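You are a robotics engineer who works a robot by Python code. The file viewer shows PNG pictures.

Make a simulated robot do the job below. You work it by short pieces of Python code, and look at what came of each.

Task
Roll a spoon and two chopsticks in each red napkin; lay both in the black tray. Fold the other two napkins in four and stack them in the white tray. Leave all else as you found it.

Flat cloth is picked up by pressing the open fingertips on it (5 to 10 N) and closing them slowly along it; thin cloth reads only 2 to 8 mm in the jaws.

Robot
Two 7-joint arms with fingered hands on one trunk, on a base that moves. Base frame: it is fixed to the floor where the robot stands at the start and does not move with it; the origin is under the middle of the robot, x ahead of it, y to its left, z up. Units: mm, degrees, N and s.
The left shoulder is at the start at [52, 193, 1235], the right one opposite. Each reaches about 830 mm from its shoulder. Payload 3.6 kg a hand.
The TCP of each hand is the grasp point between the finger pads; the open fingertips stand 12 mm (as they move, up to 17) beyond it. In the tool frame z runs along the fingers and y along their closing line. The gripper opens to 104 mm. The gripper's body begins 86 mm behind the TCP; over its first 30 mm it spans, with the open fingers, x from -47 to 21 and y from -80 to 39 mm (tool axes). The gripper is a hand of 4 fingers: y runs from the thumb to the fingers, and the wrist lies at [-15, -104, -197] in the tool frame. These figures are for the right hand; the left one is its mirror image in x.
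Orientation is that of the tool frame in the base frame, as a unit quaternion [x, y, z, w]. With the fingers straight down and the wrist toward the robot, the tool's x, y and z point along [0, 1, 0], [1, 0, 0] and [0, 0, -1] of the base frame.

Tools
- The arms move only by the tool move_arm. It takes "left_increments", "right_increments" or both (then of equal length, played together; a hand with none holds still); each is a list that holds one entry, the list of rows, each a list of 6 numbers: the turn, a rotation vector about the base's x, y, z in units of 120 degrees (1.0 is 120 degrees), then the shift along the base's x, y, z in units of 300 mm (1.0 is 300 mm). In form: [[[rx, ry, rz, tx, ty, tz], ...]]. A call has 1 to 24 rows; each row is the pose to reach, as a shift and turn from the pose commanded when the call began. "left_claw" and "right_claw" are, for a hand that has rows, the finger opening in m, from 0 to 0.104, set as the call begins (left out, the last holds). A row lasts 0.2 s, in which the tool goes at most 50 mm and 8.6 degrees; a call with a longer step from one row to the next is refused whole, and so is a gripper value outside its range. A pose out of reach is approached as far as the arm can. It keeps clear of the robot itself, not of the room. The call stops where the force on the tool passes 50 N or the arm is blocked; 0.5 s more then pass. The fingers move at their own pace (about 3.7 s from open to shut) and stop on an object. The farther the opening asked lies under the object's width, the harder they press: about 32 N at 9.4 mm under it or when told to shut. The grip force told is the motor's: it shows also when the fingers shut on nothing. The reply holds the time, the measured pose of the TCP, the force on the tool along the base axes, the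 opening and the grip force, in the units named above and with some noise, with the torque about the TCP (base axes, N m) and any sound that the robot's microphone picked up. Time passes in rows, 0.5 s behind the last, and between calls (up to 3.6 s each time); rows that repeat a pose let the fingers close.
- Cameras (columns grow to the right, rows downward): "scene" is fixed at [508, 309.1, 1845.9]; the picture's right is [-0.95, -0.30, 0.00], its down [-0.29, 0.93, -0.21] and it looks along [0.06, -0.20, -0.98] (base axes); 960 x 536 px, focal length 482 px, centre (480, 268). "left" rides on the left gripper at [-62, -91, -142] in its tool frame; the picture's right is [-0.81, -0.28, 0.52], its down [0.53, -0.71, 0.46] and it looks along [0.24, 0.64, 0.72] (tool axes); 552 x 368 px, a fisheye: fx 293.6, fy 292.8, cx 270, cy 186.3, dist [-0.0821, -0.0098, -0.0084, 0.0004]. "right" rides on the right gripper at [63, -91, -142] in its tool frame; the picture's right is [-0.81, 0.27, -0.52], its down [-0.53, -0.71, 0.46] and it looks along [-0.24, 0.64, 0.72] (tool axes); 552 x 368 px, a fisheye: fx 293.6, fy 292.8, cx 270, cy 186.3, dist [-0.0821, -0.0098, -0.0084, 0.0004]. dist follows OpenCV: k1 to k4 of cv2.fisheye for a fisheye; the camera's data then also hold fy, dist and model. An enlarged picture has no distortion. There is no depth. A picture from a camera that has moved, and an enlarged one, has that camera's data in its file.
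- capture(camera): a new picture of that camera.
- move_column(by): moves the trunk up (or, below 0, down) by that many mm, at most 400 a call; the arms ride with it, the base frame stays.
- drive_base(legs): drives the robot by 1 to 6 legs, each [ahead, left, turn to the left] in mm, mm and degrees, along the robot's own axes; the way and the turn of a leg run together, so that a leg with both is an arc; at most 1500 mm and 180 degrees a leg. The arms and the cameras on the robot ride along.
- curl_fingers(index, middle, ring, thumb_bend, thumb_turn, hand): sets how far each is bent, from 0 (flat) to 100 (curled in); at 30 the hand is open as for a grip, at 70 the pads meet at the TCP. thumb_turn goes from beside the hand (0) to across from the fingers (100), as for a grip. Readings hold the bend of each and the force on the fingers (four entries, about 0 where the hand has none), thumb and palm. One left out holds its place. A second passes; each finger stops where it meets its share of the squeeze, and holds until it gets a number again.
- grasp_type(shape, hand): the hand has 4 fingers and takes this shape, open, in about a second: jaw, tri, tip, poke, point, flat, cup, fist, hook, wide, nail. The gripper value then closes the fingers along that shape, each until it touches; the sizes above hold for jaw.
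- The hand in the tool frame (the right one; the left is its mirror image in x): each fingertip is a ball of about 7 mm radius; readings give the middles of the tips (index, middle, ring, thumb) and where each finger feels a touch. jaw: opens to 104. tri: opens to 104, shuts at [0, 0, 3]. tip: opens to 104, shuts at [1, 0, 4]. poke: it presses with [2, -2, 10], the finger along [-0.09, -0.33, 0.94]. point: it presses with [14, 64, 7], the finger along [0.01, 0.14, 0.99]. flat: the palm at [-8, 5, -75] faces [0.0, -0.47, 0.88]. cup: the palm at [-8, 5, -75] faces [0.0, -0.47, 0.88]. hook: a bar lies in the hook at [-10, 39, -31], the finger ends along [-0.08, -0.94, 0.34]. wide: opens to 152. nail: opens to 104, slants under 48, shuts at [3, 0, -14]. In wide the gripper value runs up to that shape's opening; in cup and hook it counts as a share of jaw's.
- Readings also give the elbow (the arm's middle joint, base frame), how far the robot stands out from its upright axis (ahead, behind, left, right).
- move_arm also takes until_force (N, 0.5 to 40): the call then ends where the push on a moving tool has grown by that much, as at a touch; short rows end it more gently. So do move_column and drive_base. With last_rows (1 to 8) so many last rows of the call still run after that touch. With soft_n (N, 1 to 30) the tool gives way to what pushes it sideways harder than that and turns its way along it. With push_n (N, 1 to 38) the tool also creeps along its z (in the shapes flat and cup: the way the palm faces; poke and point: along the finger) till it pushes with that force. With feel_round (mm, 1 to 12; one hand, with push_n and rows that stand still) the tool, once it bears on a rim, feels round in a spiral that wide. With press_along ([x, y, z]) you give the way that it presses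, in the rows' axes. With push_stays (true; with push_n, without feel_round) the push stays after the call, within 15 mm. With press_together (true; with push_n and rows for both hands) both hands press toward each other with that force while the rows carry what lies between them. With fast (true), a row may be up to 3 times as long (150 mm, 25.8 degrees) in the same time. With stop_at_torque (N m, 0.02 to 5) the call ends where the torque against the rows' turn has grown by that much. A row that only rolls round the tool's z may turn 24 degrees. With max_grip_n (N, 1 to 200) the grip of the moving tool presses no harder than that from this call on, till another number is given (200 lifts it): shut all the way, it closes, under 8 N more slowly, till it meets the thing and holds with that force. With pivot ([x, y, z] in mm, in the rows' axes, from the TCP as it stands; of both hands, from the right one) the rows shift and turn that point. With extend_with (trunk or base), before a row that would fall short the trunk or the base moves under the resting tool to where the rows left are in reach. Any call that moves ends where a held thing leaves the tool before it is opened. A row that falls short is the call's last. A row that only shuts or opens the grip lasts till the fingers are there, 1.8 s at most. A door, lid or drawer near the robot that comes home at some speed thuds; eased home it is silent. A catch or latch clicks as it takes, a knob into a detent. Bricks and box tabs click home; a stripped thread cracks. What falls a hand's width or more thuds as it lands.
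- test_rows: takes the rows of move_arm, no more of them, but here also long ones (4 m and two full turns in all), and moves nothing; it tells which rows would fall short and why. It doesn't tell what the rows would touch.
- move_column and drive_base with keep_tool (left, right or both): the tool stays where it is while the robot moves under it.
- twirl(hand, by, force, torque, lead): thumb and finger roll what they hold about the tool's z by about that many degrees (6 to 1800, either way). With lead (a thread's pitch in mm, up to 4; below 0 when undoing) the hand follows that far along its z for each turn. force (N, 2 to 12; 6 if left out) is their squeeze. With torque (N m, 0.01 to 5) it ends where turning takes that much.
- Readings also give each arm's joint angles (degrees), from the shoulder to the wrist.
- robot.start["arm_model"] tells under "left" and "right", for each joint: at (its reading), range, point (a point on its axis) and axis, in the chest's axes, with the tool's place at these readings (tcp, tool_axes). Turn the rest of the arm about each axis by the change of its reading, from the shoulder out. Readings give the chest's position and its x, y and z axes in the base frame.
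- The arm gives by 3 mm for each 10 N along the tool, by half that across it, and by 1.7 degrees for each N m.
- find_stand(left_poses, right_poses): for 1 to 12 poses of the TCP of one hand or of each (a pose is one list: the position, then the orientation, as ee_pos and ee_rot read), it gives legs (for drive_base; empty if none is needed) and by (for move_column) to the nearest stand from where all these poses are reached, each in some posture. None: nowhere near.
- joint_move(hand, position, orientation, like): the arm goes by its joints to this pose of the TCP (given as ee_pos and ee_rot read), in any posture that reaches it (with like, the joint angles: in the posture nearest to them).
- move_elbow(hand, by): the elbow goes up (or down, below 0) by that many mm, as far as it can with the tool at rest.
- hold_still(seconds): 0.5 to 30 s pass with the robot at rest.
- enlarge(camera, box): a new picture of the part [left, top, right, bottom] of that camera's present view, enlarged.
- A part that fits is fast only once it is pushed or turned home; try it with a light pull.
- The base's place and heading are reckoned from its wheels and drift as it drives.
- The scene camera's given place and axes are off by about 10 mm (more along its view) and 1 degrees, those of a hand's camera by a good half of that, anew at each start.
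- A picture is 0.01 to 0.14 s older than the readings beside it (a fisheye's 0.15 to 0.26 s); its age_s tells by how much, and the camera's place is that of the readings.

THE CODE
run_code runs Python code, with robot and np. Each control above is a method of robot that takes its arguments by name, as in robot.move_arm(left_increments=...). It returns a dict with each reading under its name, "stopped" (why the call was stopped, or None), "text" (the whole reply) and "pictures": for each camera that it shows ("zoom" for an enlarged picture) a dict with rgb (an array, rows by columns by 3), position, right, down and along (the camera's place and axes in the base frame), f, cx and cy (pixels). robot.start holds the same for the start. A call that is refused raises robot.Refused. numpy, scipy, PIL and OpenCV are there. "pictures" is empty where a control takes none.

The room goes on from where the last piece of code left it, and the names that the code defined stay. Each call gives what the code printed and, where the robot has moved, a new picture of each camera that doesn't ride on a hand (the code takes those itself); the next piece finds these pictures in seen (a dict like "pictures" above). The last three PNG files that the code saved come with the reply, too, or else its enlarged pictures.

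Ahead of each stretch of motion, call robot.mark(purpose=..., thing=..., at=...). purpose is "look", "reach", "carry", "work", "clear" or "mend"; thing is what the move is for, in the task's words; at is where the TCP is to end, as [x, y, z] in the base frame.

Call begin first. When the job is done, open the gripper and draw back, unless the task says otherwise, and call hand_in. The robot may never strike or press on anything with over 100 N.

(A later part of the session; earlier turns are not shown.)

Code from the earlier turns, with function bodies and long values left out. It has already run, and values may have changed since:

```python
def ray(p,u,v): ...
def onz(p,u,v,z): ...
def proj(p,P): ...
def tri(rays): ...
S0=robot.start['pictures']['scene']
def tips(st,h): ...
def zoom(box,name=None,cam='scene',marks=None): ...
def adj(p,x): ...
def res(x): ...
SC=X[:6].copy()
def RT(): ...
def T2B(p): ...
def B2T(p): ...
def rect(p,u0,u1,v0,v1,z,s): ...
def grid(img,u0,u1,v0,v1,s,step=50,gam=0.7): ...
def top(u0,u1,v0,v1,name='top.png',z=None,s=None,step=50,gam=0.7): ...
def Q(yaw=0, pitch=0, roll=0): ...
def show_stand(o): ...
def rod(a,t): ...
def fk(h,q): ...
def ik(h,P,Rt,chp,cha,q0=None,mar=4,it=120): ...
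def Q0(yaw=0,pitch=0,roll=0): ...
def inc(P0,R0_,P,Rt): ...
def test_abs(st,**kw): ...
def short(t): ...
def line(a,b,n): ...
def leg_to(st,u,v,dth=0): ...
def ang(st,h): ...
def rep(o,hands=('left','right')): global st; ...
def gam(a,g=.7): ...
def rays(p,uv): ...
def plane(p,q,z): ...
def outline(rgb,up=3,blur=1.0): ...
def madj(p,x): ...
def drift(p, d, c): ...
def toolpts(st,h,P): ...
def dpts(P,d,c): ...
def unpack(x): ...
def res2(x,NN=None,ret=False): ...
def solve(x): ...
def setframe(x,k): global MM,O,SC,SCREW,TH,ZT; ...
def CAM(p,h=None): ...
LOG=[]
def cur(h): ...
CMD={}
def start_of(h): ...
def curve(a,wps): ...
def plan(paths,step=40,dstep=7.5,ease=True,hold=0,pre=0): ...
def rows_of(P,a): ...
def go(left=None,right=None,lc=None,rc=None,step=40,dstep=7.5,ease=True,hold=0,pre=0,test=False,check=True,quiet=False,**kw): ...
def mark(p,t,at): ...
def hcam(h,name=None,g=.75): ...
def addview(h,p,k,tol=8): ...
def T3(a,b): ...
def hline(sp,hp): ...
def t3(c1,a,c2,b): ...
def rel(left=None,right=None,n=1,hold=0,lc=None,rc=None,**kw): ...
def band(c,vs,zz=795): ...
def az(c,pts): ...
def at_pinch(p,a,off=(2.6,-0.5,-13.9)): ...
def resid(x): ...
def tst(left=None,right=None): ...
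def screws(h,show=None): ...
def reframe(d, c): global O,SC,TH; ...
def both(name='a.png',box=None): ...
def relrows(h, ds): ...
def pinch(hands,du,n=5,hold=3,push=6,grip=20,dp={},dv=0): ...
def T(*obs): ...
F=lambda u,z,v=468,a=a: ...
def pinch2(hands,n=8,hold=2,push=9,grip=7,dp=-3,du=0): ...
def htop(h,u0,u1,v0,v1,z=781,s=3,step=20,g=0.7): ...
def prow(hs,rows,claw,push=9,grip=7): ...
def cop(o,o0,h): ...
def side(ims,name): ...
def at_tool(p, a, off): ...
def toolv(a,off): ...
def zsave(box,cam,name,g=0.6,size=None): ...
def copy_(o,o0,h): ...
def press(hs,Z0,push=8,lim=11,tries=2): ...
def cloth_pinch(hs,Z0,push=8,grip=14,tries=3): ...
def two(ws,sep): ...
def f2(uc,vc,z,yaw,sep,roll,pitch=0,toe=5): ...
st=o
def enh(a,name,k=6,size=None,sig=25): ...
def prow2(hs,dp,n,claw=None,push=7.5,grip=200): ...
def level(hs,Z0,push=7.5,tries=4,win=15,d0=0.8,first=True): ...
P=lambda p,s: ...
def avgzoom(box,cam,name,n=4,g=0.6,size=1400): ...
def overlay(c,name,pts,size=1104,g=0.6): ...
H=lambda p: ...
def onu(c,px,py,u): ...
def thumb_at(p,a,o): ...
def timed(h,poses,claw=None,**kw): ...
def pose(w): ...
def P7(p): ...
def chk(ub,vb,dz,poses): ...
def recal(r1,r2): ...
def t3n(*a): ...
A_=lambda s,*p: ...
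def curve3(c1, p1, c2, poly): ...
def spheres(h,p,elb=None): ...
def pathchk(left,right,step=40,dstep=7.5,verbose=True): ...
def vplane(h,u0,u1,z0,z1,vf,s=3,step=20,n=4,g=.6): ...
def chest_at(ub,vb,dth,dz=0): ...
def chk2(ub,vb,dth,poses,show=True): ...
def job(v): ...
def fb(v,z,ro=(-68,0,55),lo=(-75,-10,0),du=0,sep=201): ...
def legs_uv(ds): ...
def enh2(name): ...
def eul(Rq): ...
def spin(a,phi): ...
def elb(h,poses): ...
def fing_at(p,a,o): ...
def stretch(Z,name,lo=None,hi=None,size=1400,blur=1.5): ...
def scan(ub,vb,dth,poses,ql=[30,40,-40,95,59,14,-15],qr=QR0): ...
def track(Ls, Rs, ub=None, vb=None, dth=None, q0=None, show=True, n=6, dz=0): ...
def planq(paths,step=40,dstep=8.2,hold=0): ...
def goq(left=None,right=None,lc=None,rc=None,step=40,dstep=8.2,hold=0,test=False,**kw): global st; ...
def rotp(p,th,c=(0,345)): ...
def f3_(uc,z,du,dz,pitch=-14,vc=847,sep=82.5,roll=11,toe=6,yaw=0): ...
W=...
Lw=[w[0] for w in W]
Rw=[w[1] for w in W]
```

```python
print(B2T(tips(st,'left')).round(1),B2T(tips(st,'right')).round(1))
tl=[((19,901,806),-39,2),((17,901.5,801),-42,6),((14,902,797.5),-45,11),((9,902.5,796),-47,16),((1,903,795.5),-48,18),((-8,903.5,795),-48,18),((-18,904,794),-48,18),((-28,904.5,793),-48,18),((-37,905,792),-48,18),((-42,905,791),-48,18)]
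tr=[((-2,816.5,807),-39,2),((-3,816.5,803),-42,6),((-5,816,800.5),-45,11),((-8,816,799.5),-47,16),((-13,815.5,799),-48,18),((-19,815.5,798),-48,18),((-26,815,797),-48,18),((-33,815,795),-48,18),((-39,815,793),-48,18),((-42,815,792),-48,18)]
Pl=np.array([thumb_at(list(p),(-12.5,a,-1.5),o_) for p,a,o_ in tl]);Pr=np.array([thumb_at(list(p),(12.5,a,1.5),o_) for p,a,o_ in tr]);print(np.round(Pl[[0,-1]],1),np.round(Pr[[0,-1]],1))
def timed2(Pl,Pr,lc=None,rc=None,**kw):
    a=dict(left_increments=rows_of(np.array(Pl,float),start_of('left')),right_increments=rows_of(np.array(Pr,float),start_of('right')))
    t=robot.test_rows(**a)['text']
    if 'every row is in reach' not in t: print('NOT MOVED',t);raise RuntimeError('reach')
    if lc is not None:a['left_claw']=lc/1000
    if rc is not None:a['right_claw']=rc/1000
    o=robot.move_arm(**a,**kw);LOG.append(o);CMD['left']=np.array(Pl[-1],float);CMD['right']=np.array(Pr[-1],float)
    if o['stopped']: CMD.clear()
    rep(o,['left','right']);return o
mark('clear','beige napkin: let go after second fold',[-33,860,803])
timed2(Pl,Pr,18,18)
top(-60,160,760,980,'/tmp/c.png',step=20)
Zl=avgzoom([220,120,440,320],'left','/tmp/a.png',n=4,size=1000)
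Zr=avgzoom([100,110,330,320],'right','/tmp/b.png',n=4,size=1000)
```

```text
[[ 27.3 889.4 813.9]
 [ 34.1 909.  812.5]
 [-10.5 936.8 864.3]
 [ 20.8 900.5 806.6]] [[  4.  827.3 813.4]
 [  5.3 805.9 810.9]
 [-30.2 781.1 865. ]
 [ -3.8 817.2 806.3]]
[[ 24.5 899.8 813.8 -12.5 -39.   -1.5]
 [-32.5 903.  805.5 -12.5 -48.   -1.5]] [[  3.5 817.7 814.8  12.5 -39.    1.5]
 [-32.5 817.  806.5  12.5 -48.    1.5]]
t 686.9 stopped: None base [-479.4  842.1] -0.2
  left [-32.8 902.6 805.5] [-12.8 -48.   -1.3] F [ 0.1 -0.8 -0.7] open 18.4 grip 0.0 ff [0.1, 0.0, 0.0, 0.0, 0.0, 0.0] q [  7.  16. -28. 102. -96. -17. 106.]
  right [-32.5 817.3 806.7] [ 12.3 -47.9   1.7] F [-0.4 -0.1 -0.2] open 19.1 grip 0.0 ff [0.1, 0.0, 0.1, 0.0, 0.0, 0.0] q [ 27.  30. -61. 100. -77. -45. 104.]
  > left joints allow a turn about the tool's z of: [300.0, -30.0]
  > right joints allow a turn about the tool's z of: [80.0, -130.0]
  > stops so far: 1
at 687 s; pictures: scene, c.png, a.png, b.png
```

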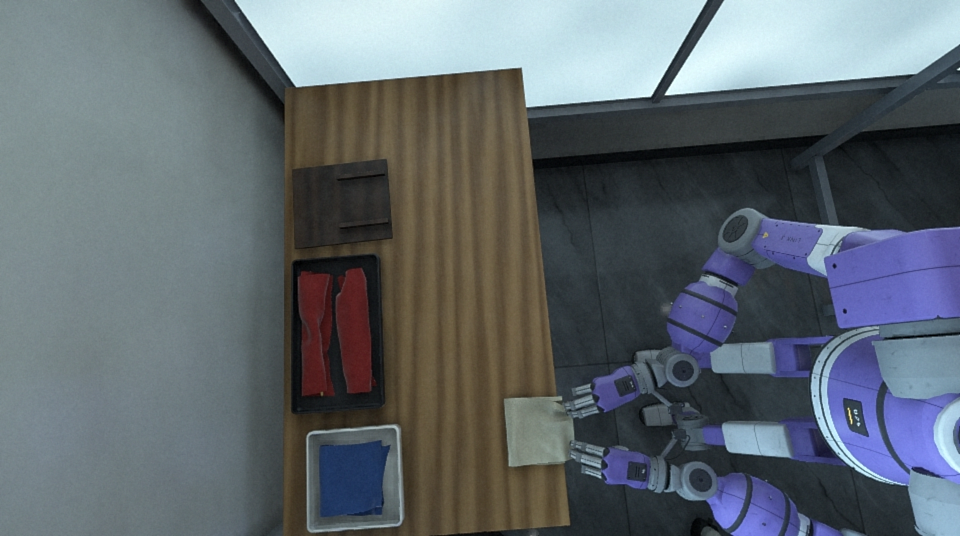

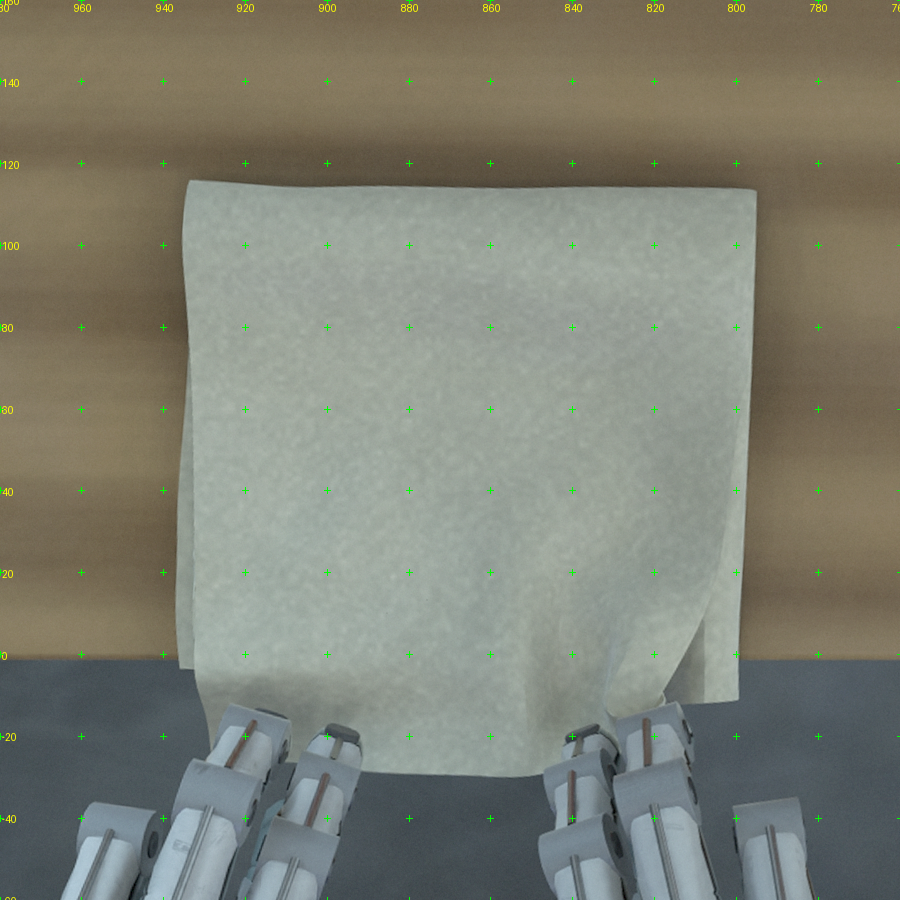

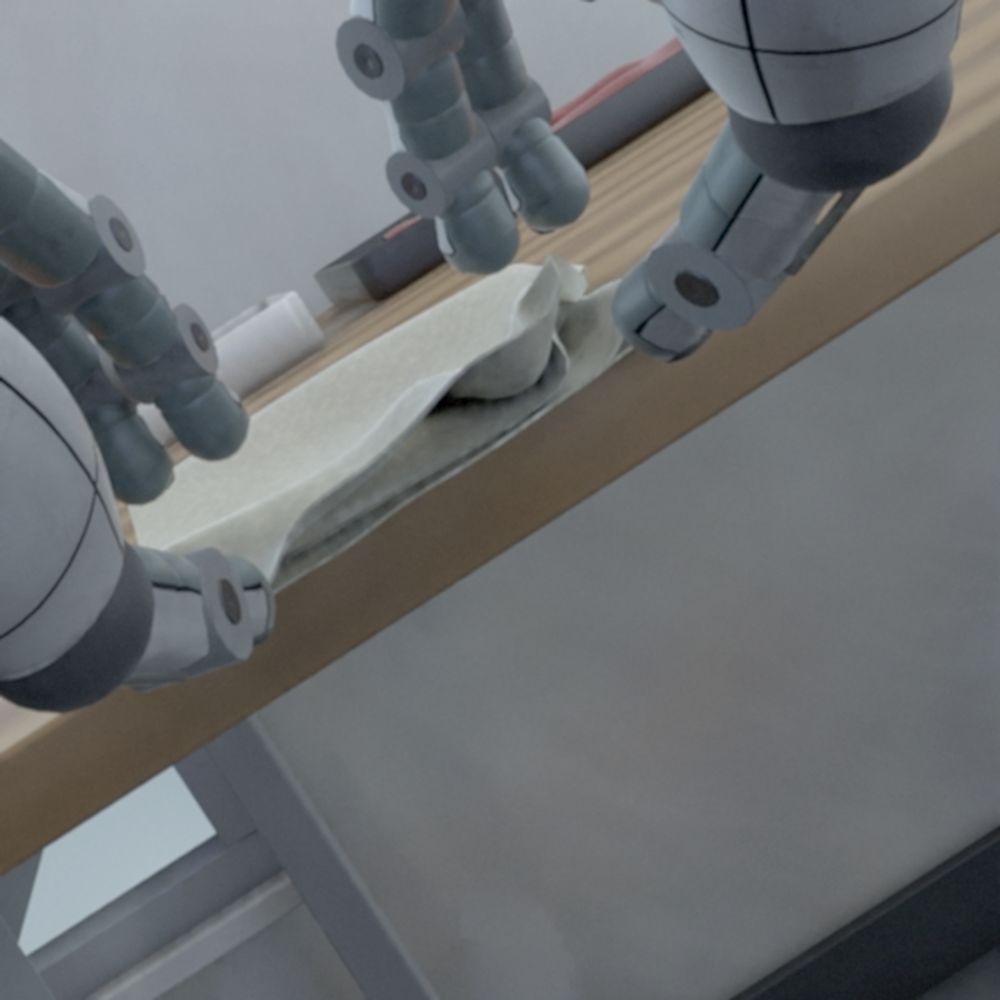

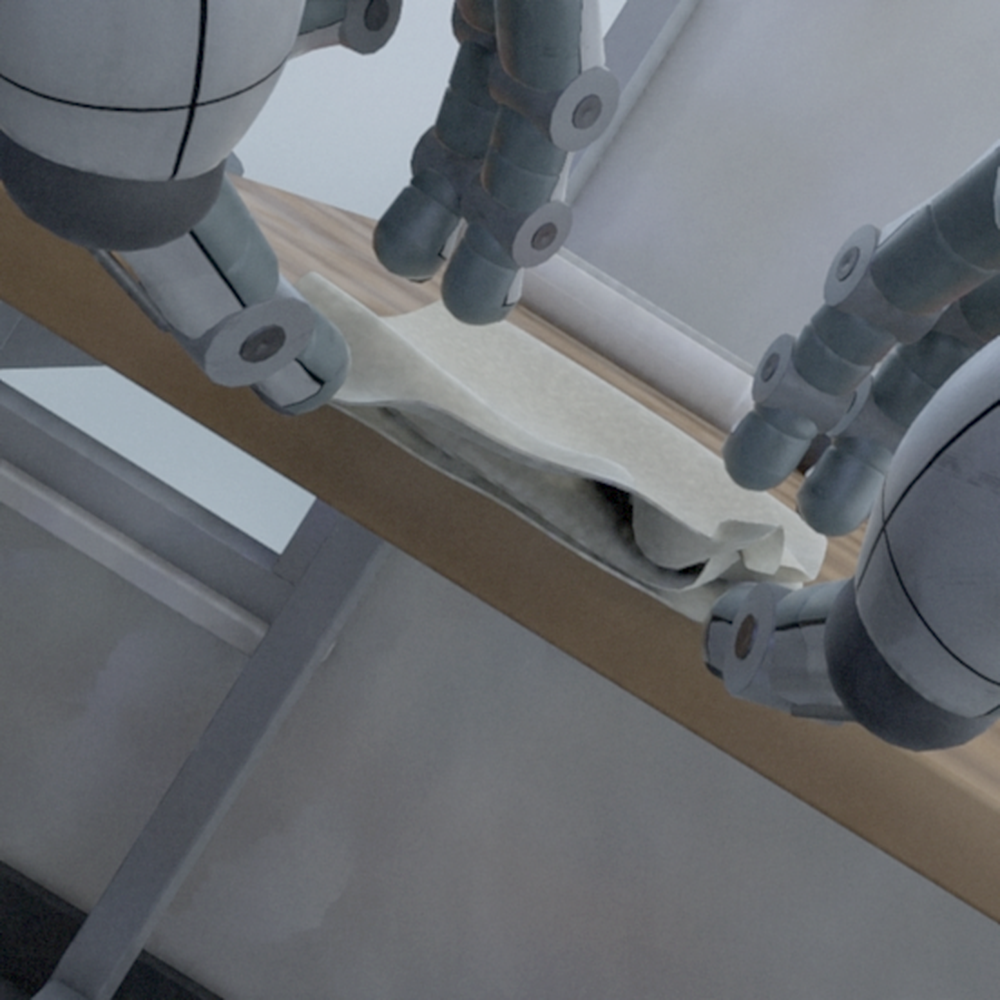

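```python
Zl=avgzoom([270,165,370,265],'left','/tmp/a.png',n=10,size=1200,g=.7)
Zr=avgzoom([160,160,300,270],'right','/tmp/b.png',n=10,size=1400,g=.7)
S=adj(S0,SC);c=proj(S,T2B([[u,v,790] for u in(-40,30) for v in(790,945)]));a=c.min(0);b=c.max(0)
Zs=avgzoom([a[0]-3,a[1]-3,b[0]+3,b[1]+3],'scene','/tmp/c.png',n=8,g=1);stretch(Zs,'/tmp/c.png',size=1400)
```

```text
at 687 s; pictures: a.png, b.png, c.png
```

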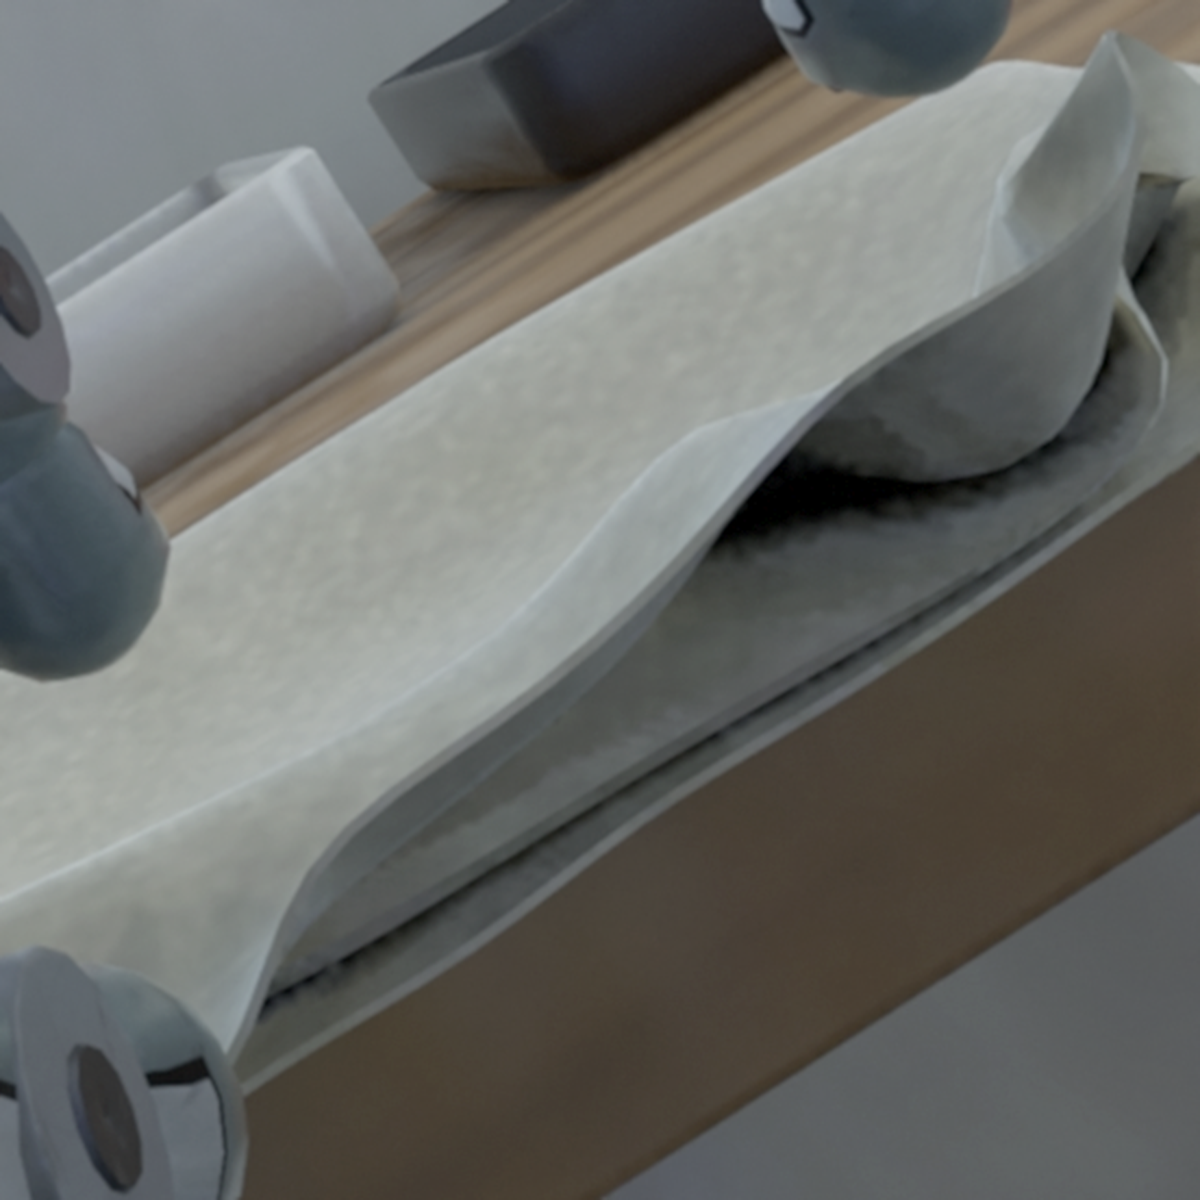

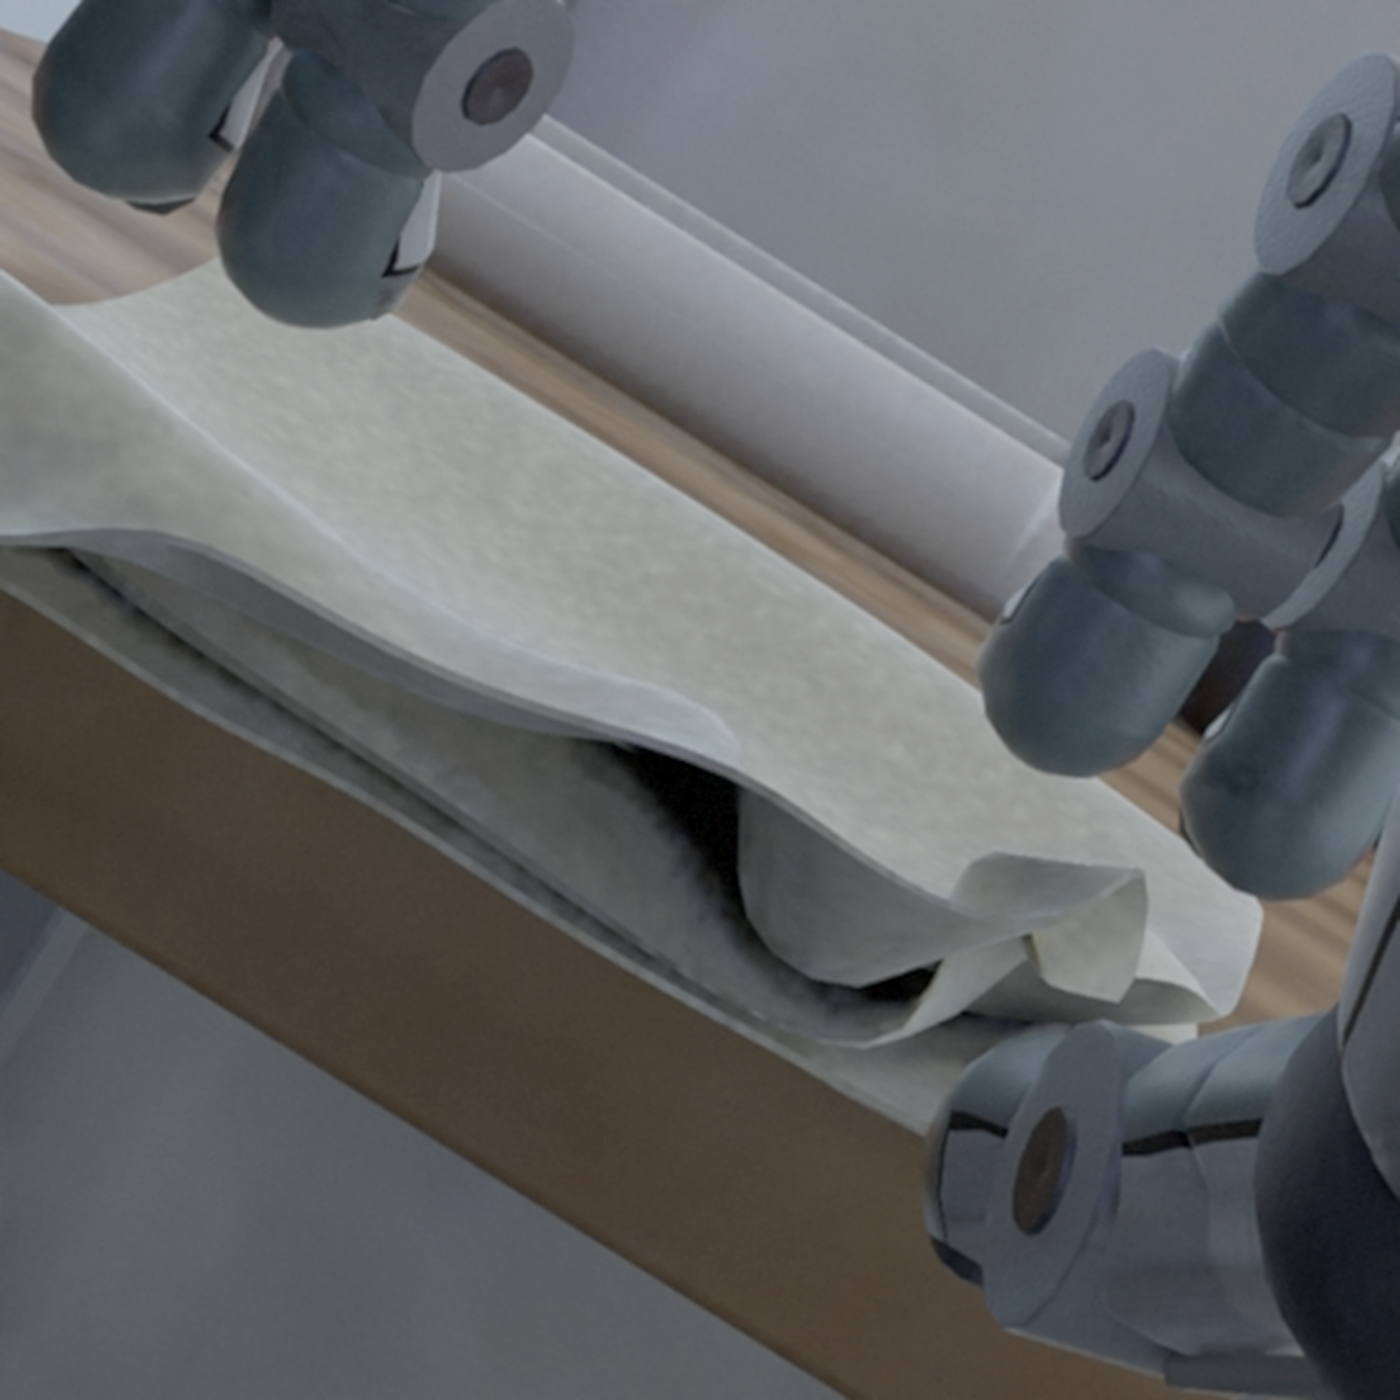

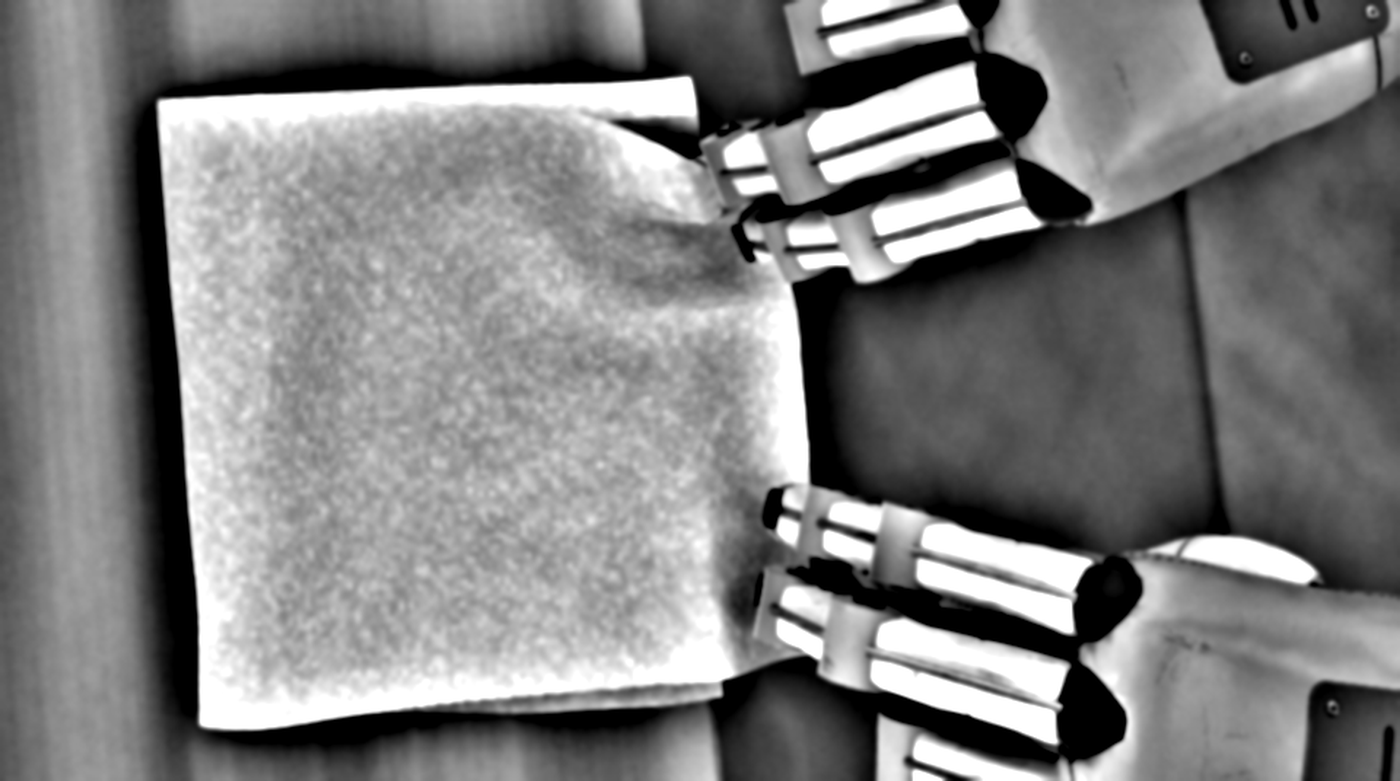

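```python
cl=CAM(Zl,'left');cr=CAM(Zr,'right')
print('inner edge',t3(cl,A_(.46,1162,385),cr,A_(552/1400,895,1040)),'peak',t3(cl,A_(.46,1115,35),cr,A_(552/1400,1140,870)))
print('top hem left',onu(cl,*A_(.46,235,1055),-27).round(1),onu(cl,*A_(.46,350,830),-27).round(1),'third',onu(cl,*A_(.46,450,965),-13).round(1),'inner',[onu(cl,*A_(.46,450,905),u).round(1) for u in(-15,-8,0)])
aL=(-13,-42,0);aR=(13,-42,0)
ths=[((-45,788),22,-47),((-47,782),28,-46),((-46,776),33.5,-45),((-42,770),39,-44),((-35,766),44,-43),((-27,764),48,-42),((-19,763.5),48,-42),((-14,763.5),48,-42),((-13,763.5),48,-42)]
Pl=[thumb_at([p[0],906-(p[0]+13)*.1,p[1]],(-13,a,0),o_) for p,o_,a in ths];Pr=[thumb_at([p[0],821+(p[0]+13)*.15,p[1]],(13,a,0),o_) for p,o_,a in ths]
print(np.round(Pl[-1],1),np.round(Pr[-1],1))
S1=spheres('left',Pl[-1]);S2=spheres('right',Pr[-1]);print('gap',(np.linalg.norm(S1[0][:,None]-S2[0][None],axis=2)-S1[1][:,None]-S2[1][None]).min())
mark('reach','beige napkin: four hems at the table edge',[12,863,783])
timed2(Pl,Pr,48,48)
print(B2T(tips(st,'left')).round(1),B2T(tips(st,'right')).round(1))
Zl=avgzoom([220,120,440,320],'left','/tmp/a.png',n=4,size=1000)
Zr=avgzoom([100,110,330,320],'right','/tmp/b.png',n=4,size=1000)
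top(-60,160,760,980,'/tmp/c.png',step=20)
```

```text
inner edge (array([ -2.3, 824.5, 781.8]), [0.1, 0.1]) peak (array([ -5.7, 815.9, 803.2]), [0.0, 0.0])
top hem left [-27.  896.9 784.6] [-27.  884.4 791.9] third [-13.  883.8 778.3] inner [array([-15. , 881.8, 782. ]), array([ -8. , 881.7, 780.2]), array([  0. , 881.7, 778.1])]
[  8.8 901.  787.  -13.  -42.    0. ] [  8.8 826.  787.   13.  -42.    0. ]
gap -18.643975242719407
t 689.0 stopped: None base [-479.4  842.1] -0.2
  left [  8.7 900.8 786.4] [-13.2 -42.    0. ] F [-0.2 -0.6 -0.7] open 46.1 grip 0.1 ff [0.0, 0.1, 0.0, 0.0, 0.0, 0.0] q [ 14.  14. -28.  96. -66. -16.  78.]
  right [  9.2 825.8 786.8] [ 13.1 -42.2  -0.1] F [-0.2 -0.3 -0.3] open 46.8 grip 0.0 ff [0.0, 0.1, 0.0, 0.0, 0.1, 0.1] q [ 32.  25. -59.  93. -65. -41.  96.]
  > left joints allow a turn about the tool's z of: [130.0, -20.0]
  > right joints allow a turn about the tool's z of: [40.0, -120.0]
  > stops so far: 1
[[ 31.8 885.7 804.8]
 [ 36.  903.4 804. ]
 [-27.2 935.  823. ]
 [-12.8 905.3 762.9]] [[ 32.  840.8 805.1]
 [ 35.9 822.5 803.6]
 [-25.9 792.2 822.6]
 [-12.  820.9 763. ]]
at 689 s; pictures: scene, a.png, b.png, c.png
```

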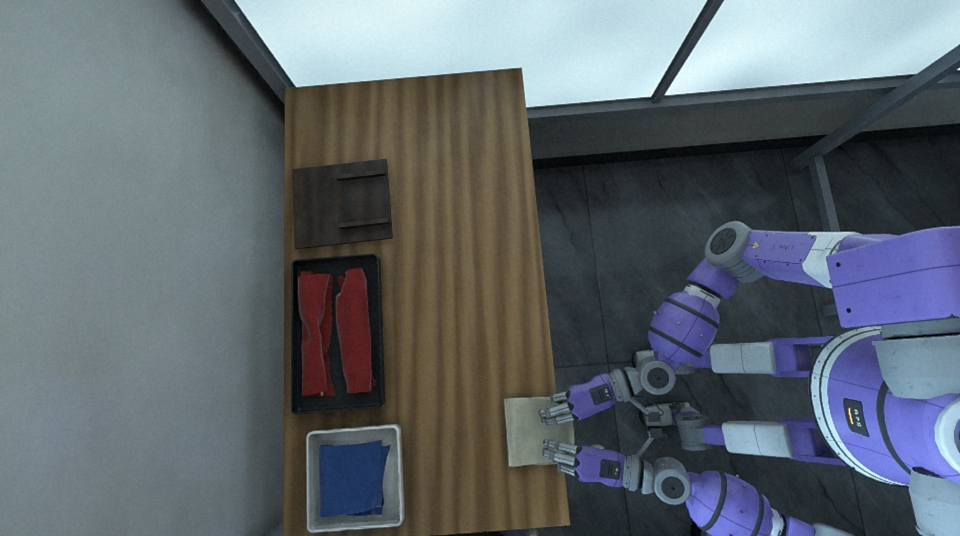

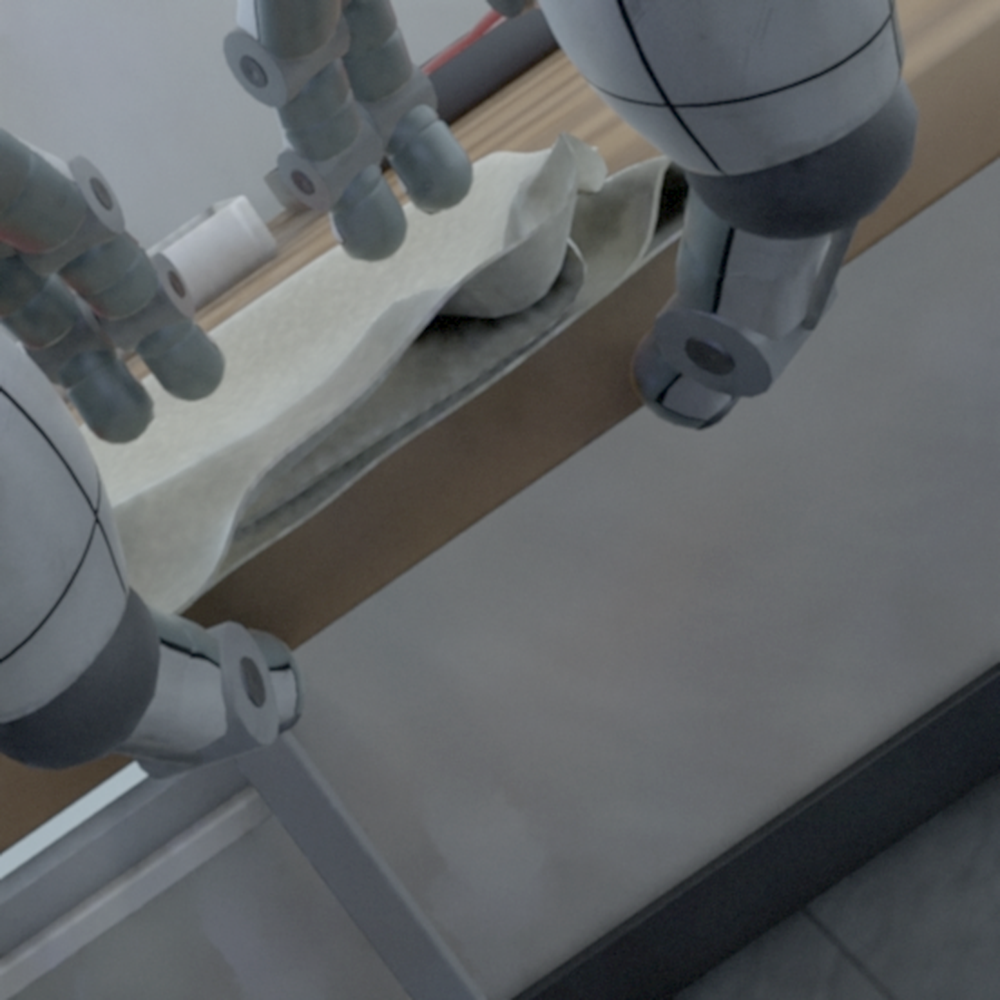

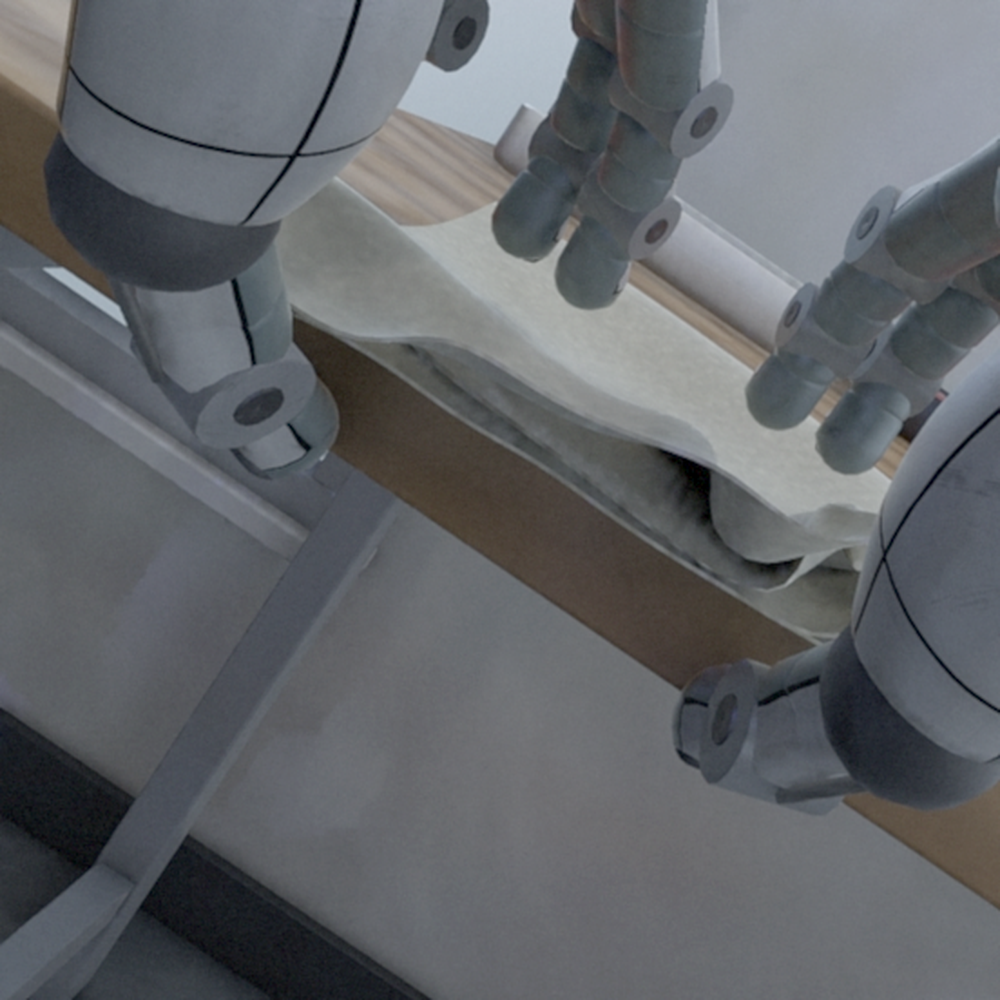

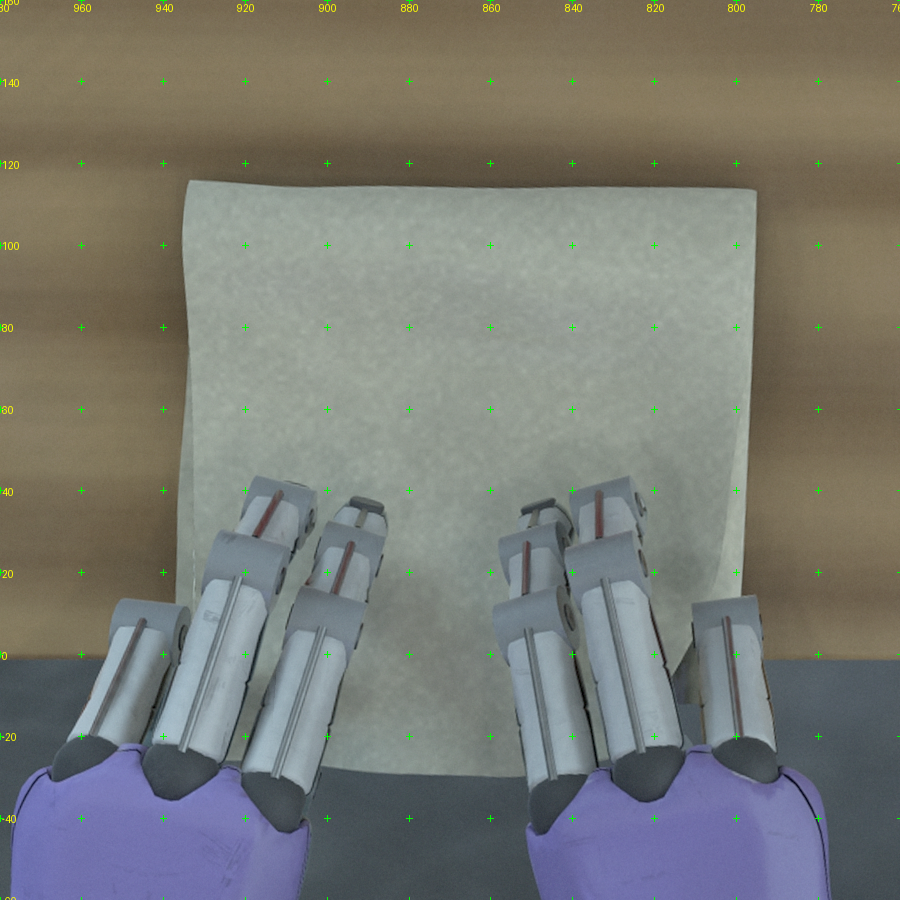

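```python
ths=[((-13,763.5),42.4),((-13,763.5),36.8),((-13,763.5),31.2),((-13,763.3),25.6),((-13,766.2),20),((-13,770),14.4),((-13,773.8),8.8),((-13.4,777.9),3.2),((-14,780.5),1.5),((-14,782),1.5),((-14,782.5),1.5)]
vl=[906.5,907,907.5,907.5,907,906.5,906,905.5,905.5,905.5,905.5]
Pl=[thumb_at([p[0],v_,p[1]],aL,o_) for (p,o_),v_ in zip(ths,vl)];Pr=[thumb_at([p[0],1725.5-v_,p[1]],aR,o_) for (p,o_),v_ in zip(ths,vl)]
for a,b in zip(Pl[::2],Pr[::2]):
    S1=spheres('left',a);S2=spheres('right',b);print(np.round(a[:3],1),np.round(b[:3],1),'gap',(np.linalg.norm(S1[0][:,None]-S2[0][None],axis=2)-S1[1][:,None]-S2[1][None]).min().round(1))
mark('reach','beige napkin: grip the four hems',[-8,863,790])
timed2(Pl,Pr,0,0,max_grip_n=12)
print(B2T(tips(st,'left')).round(1),B2T(tips(st,'right')).round(1))
Zl=avgzoom([220,120,440,320],'left','/tmp/a.png',n=4,size=1000)
Zr=avgzoom([100,110,330,320],'right','/tmp/b.png',n=4,size=1000)
top(-60,160,760,980,'/tmp/c.png',step=20)
```

```text
[  6.7 901.9 785.1] [  6.7 823.6 785.1] gap -15.2
[  2.7 903.9 781.4] [  2.7 821.6 781.4] gap -11.3
[ -1.4 904.3 780.3] [ -1.4 821.2 780.3] gap -10.5
[ -5.4 904.3 784.2] [ -5.4 821.2 784.2] gap -10.6
[ -9.1 904.4 788.4] [ -9.1 821.1 788.4] gap -10.4
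[ -9.1 904.4 790.4] [ -9.1 821.1 790.4] gap -10.4
t 691.7 stopped: None base [-479.4  842.1] -0.2
  left [ -9.5 903.2 791.1] [-13.2 -42.    0. ] F [ 0.4 -1.9  1.1] open 0.0 grip 12.3 ff [0.1, 0.0, 0.1, 0.0, 0.0, 0.1] q [ 11.  15. -28.  99. -66. -17.  77.]
  right [ -8.6 821.5 792.1] [ 13.2 -42.4   0. ] F [1.1 1.1 4. ] open 0.0 grip 11.4 ff [0.0, 0.0, 0.0, 0.0, 0.0, 0.0] q [ 31.  27. -60.  97. -65. -43.  96.]
  > left joints allow a turn about the tool's z of: [120.0, -20.0]
  > right joints allow a turn about the tool's z of: [80.0, -120.0]
  > stops so far: 1
[[ -1.7 891.7 794.9]
 [  2.7 907.9 793.3]
 [-46.5 938.2 829. ]
 [-10.1 903.  784.6]] [[ -3.  833.3 791.9]
 [  0.1 815.5 790.9]
 [-46.9 786.6 830.6]
 [-13.6 820.8 782.9]]
at 692 s; pictures: scene, a.png, b.png, c.png
```

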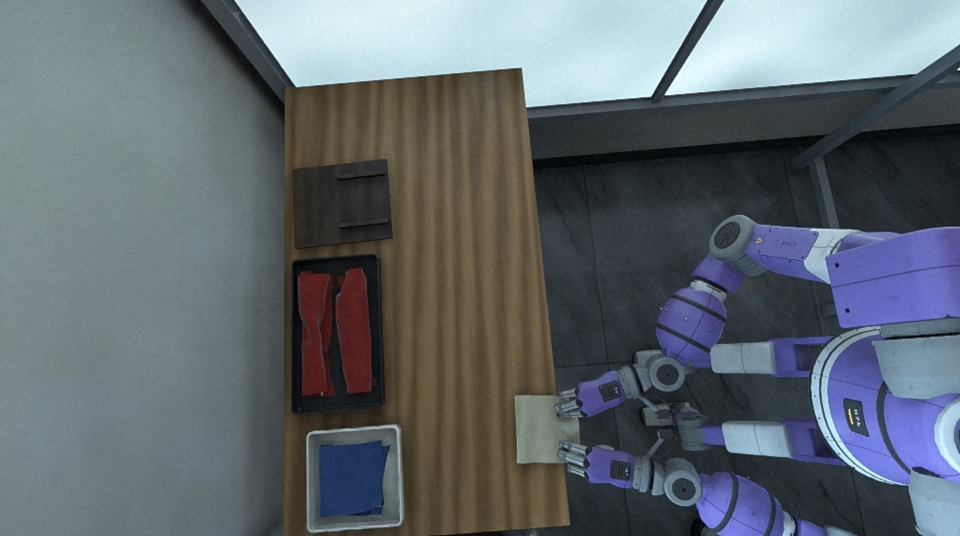

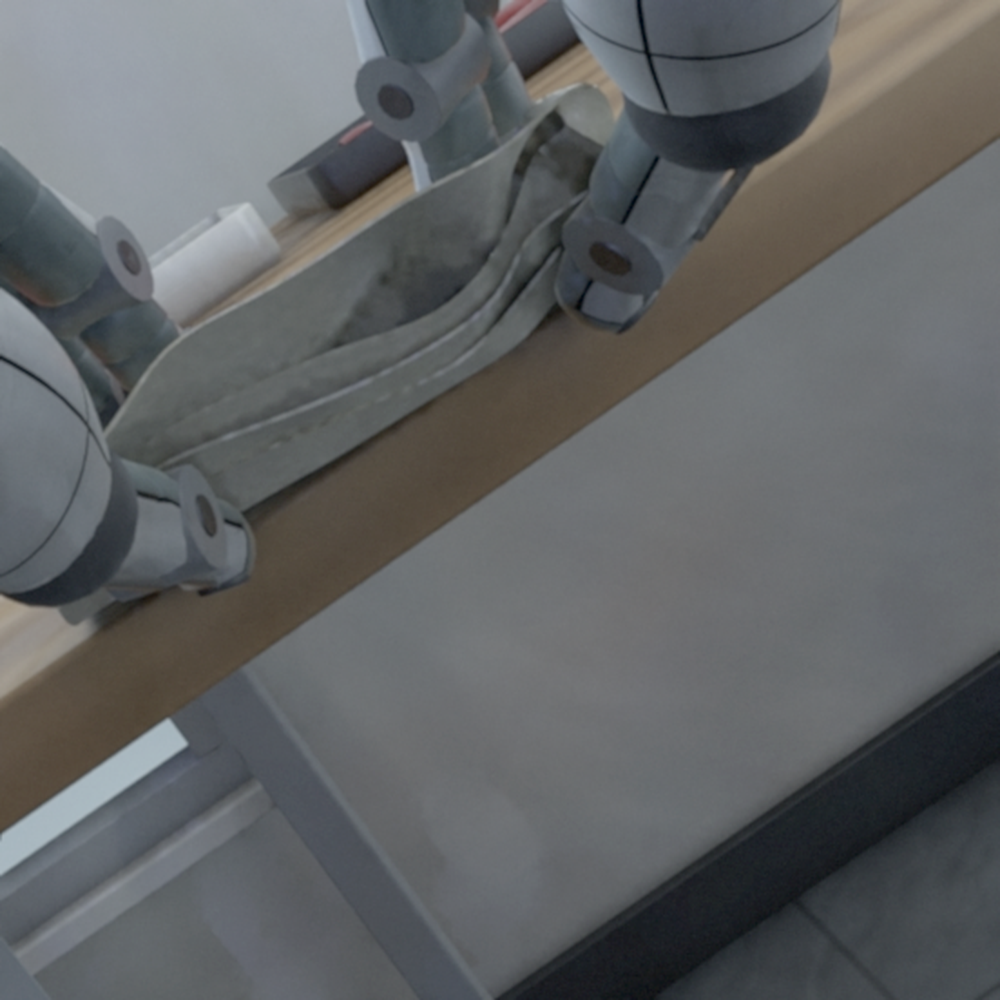

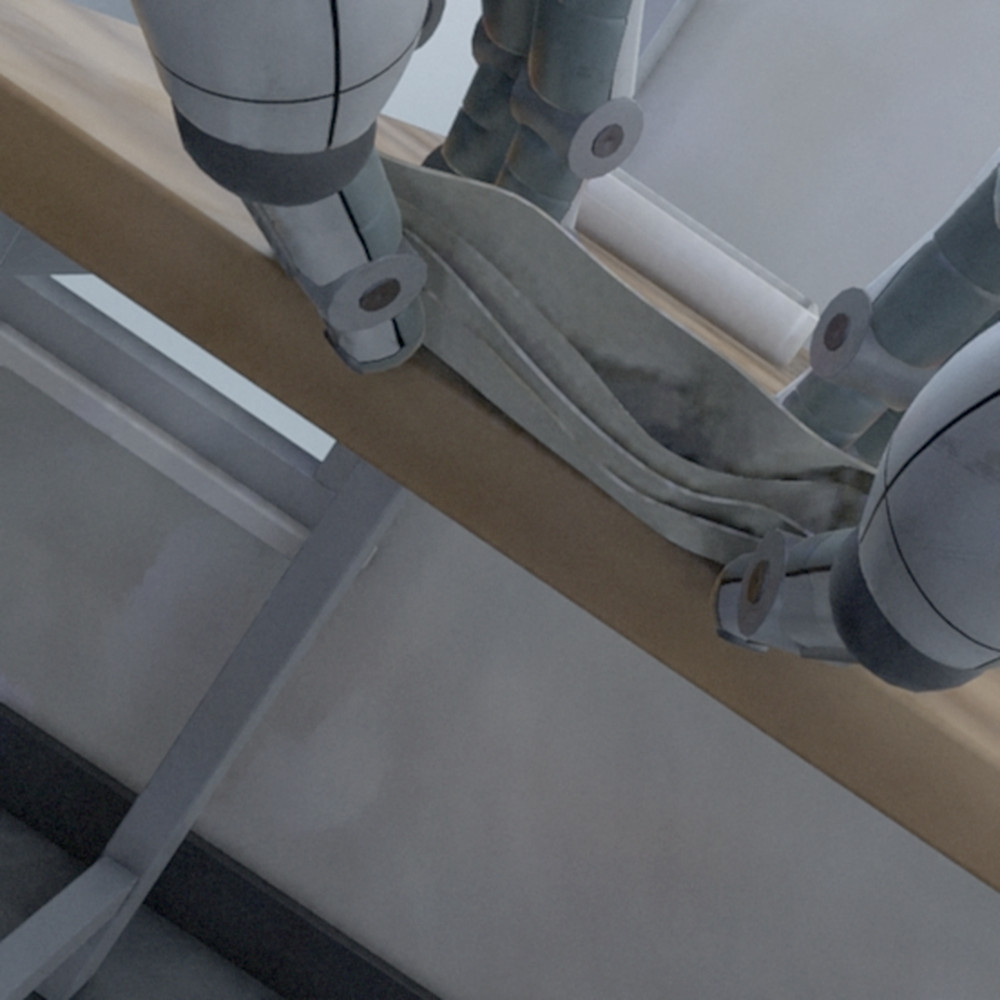

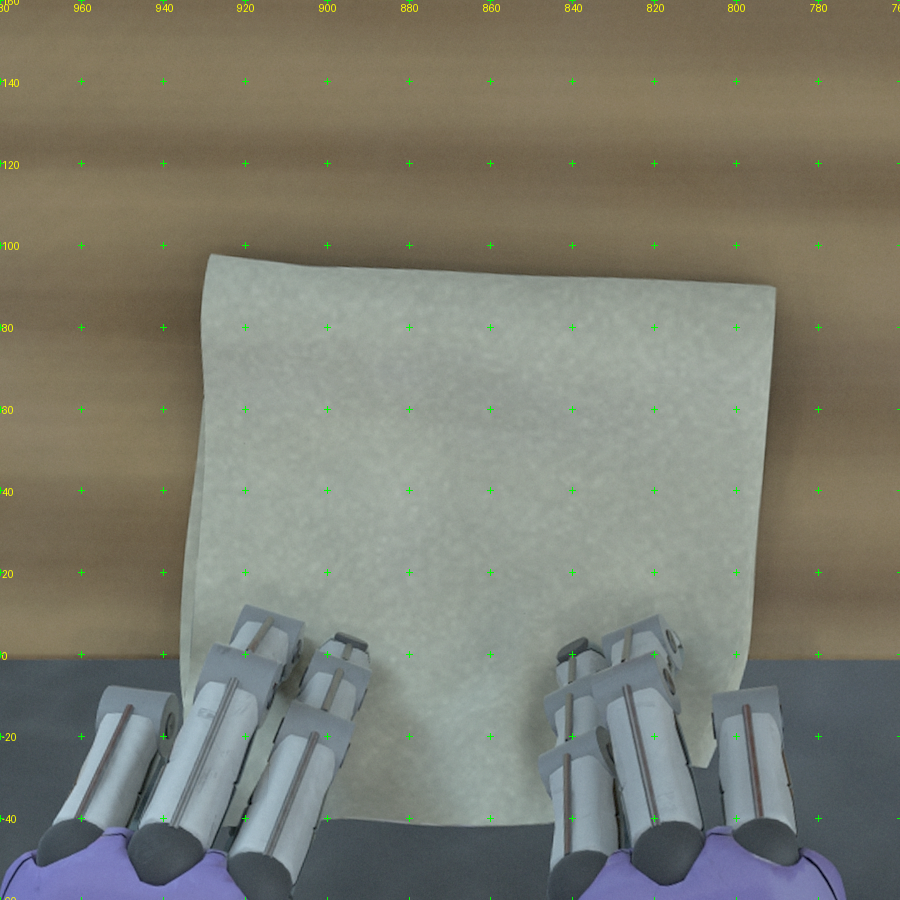

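```python
W=[f2(-3,862.5,815,0,82,2,-39,12),f2(25,863,868,0,82,6,-29,9),f2(72,872,920,0,82,10,-20,6.5),f2(140,910,950,0,82,11,-17,6),f2(190,932,955,0,82,11,-17,6)]
Lw=[w[0] for w in W];Rw=[w[1] for w in W]
q_=track([cur('left')]+Lw,[cur('right')]+Rw,n=3)
P_=goq(left=Lw,right=Rw,step=22,test=True)
W2=[f2(455,932,955,0,82,11,-17,6),f2(508,932,915,0,82,11,-18,6),f2(490,932,880,0,82,11,-19,6),f2(445,932,843,0,82,9,-24,8),f2(413,932,821,0,82,7,-30,9.5),f2(370,932,840,0,82,7,-30,9.5)]
track([w[0] for w in W2],[w[1] for w in W2],-214,845,0,q0=q_,n=3)
top(330,560,820,1040,'/tmp/c.png',z=797,step=20)
```

```text
0 err 0 ev 523 gap -10 L [ 17  22 -35 105 -47 -27  67] R [ 33  29 -60 103 -52 -44  86] [-359.  523.  958.]
  1 err 0 ev 513 gap -9 L [ 33  30 -43 114 -15 -48  55] R [ 44  31 -59 112 -20 -54  69] [-307.  513.  982.]
  2 err 0 ev 517 gap -8 L [ 48  31 -42 111  10 -59  49] R [ 58  28 -56 108   5 -63  61] [-245.  528. 1014.]
  3 err 0 ev 545 gap -5 L [ 60  32 -40  98  26 -57  40] R [ 70  17 -56  90  14 -62  55] [-190.  582. 1045.]
  4 err 0 ev 595 gap -4 L [ 67  29 -41  84  33 -51  32] R [ 76  10 -56  73  17 -55  52] [-165.  623. 1068.]
15 rows: every row is in reach
  0 err 0 ev 635 gap -4 L [ 73  21 -44  61  36 -39  23] R [ 80   2 -57  48  19 -38  46] [ 112.  668. 1086.]
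  1 err 0 ev 661 gap -3 L [ 67  22 -43  64  32 -35  25] R [ 75   4 -57  52  13 -36  51] [  98.  661. 1061.]
  2 err 0 ev 638 gap -2 L [ 55  25 -40  75  19 -29  32] R [ 64   8 -56  64  -5 -36  60] [  59.  638. 1015.]
  3 err 0 ev 632 gap -1 L [ 44  24 -34  80   6 -22  34] R [ 55   9 -54  70 -23 -34  68] [ 21. 632. 983.]
  4 err 0 ev 607 gap -1 L [ 36  27 -31  94   4 -29  36] R [ 50  13 -55  85 -22 -42  65] [ -2. 607. 970.]
at 692 s; pictures: scene, c.png
```

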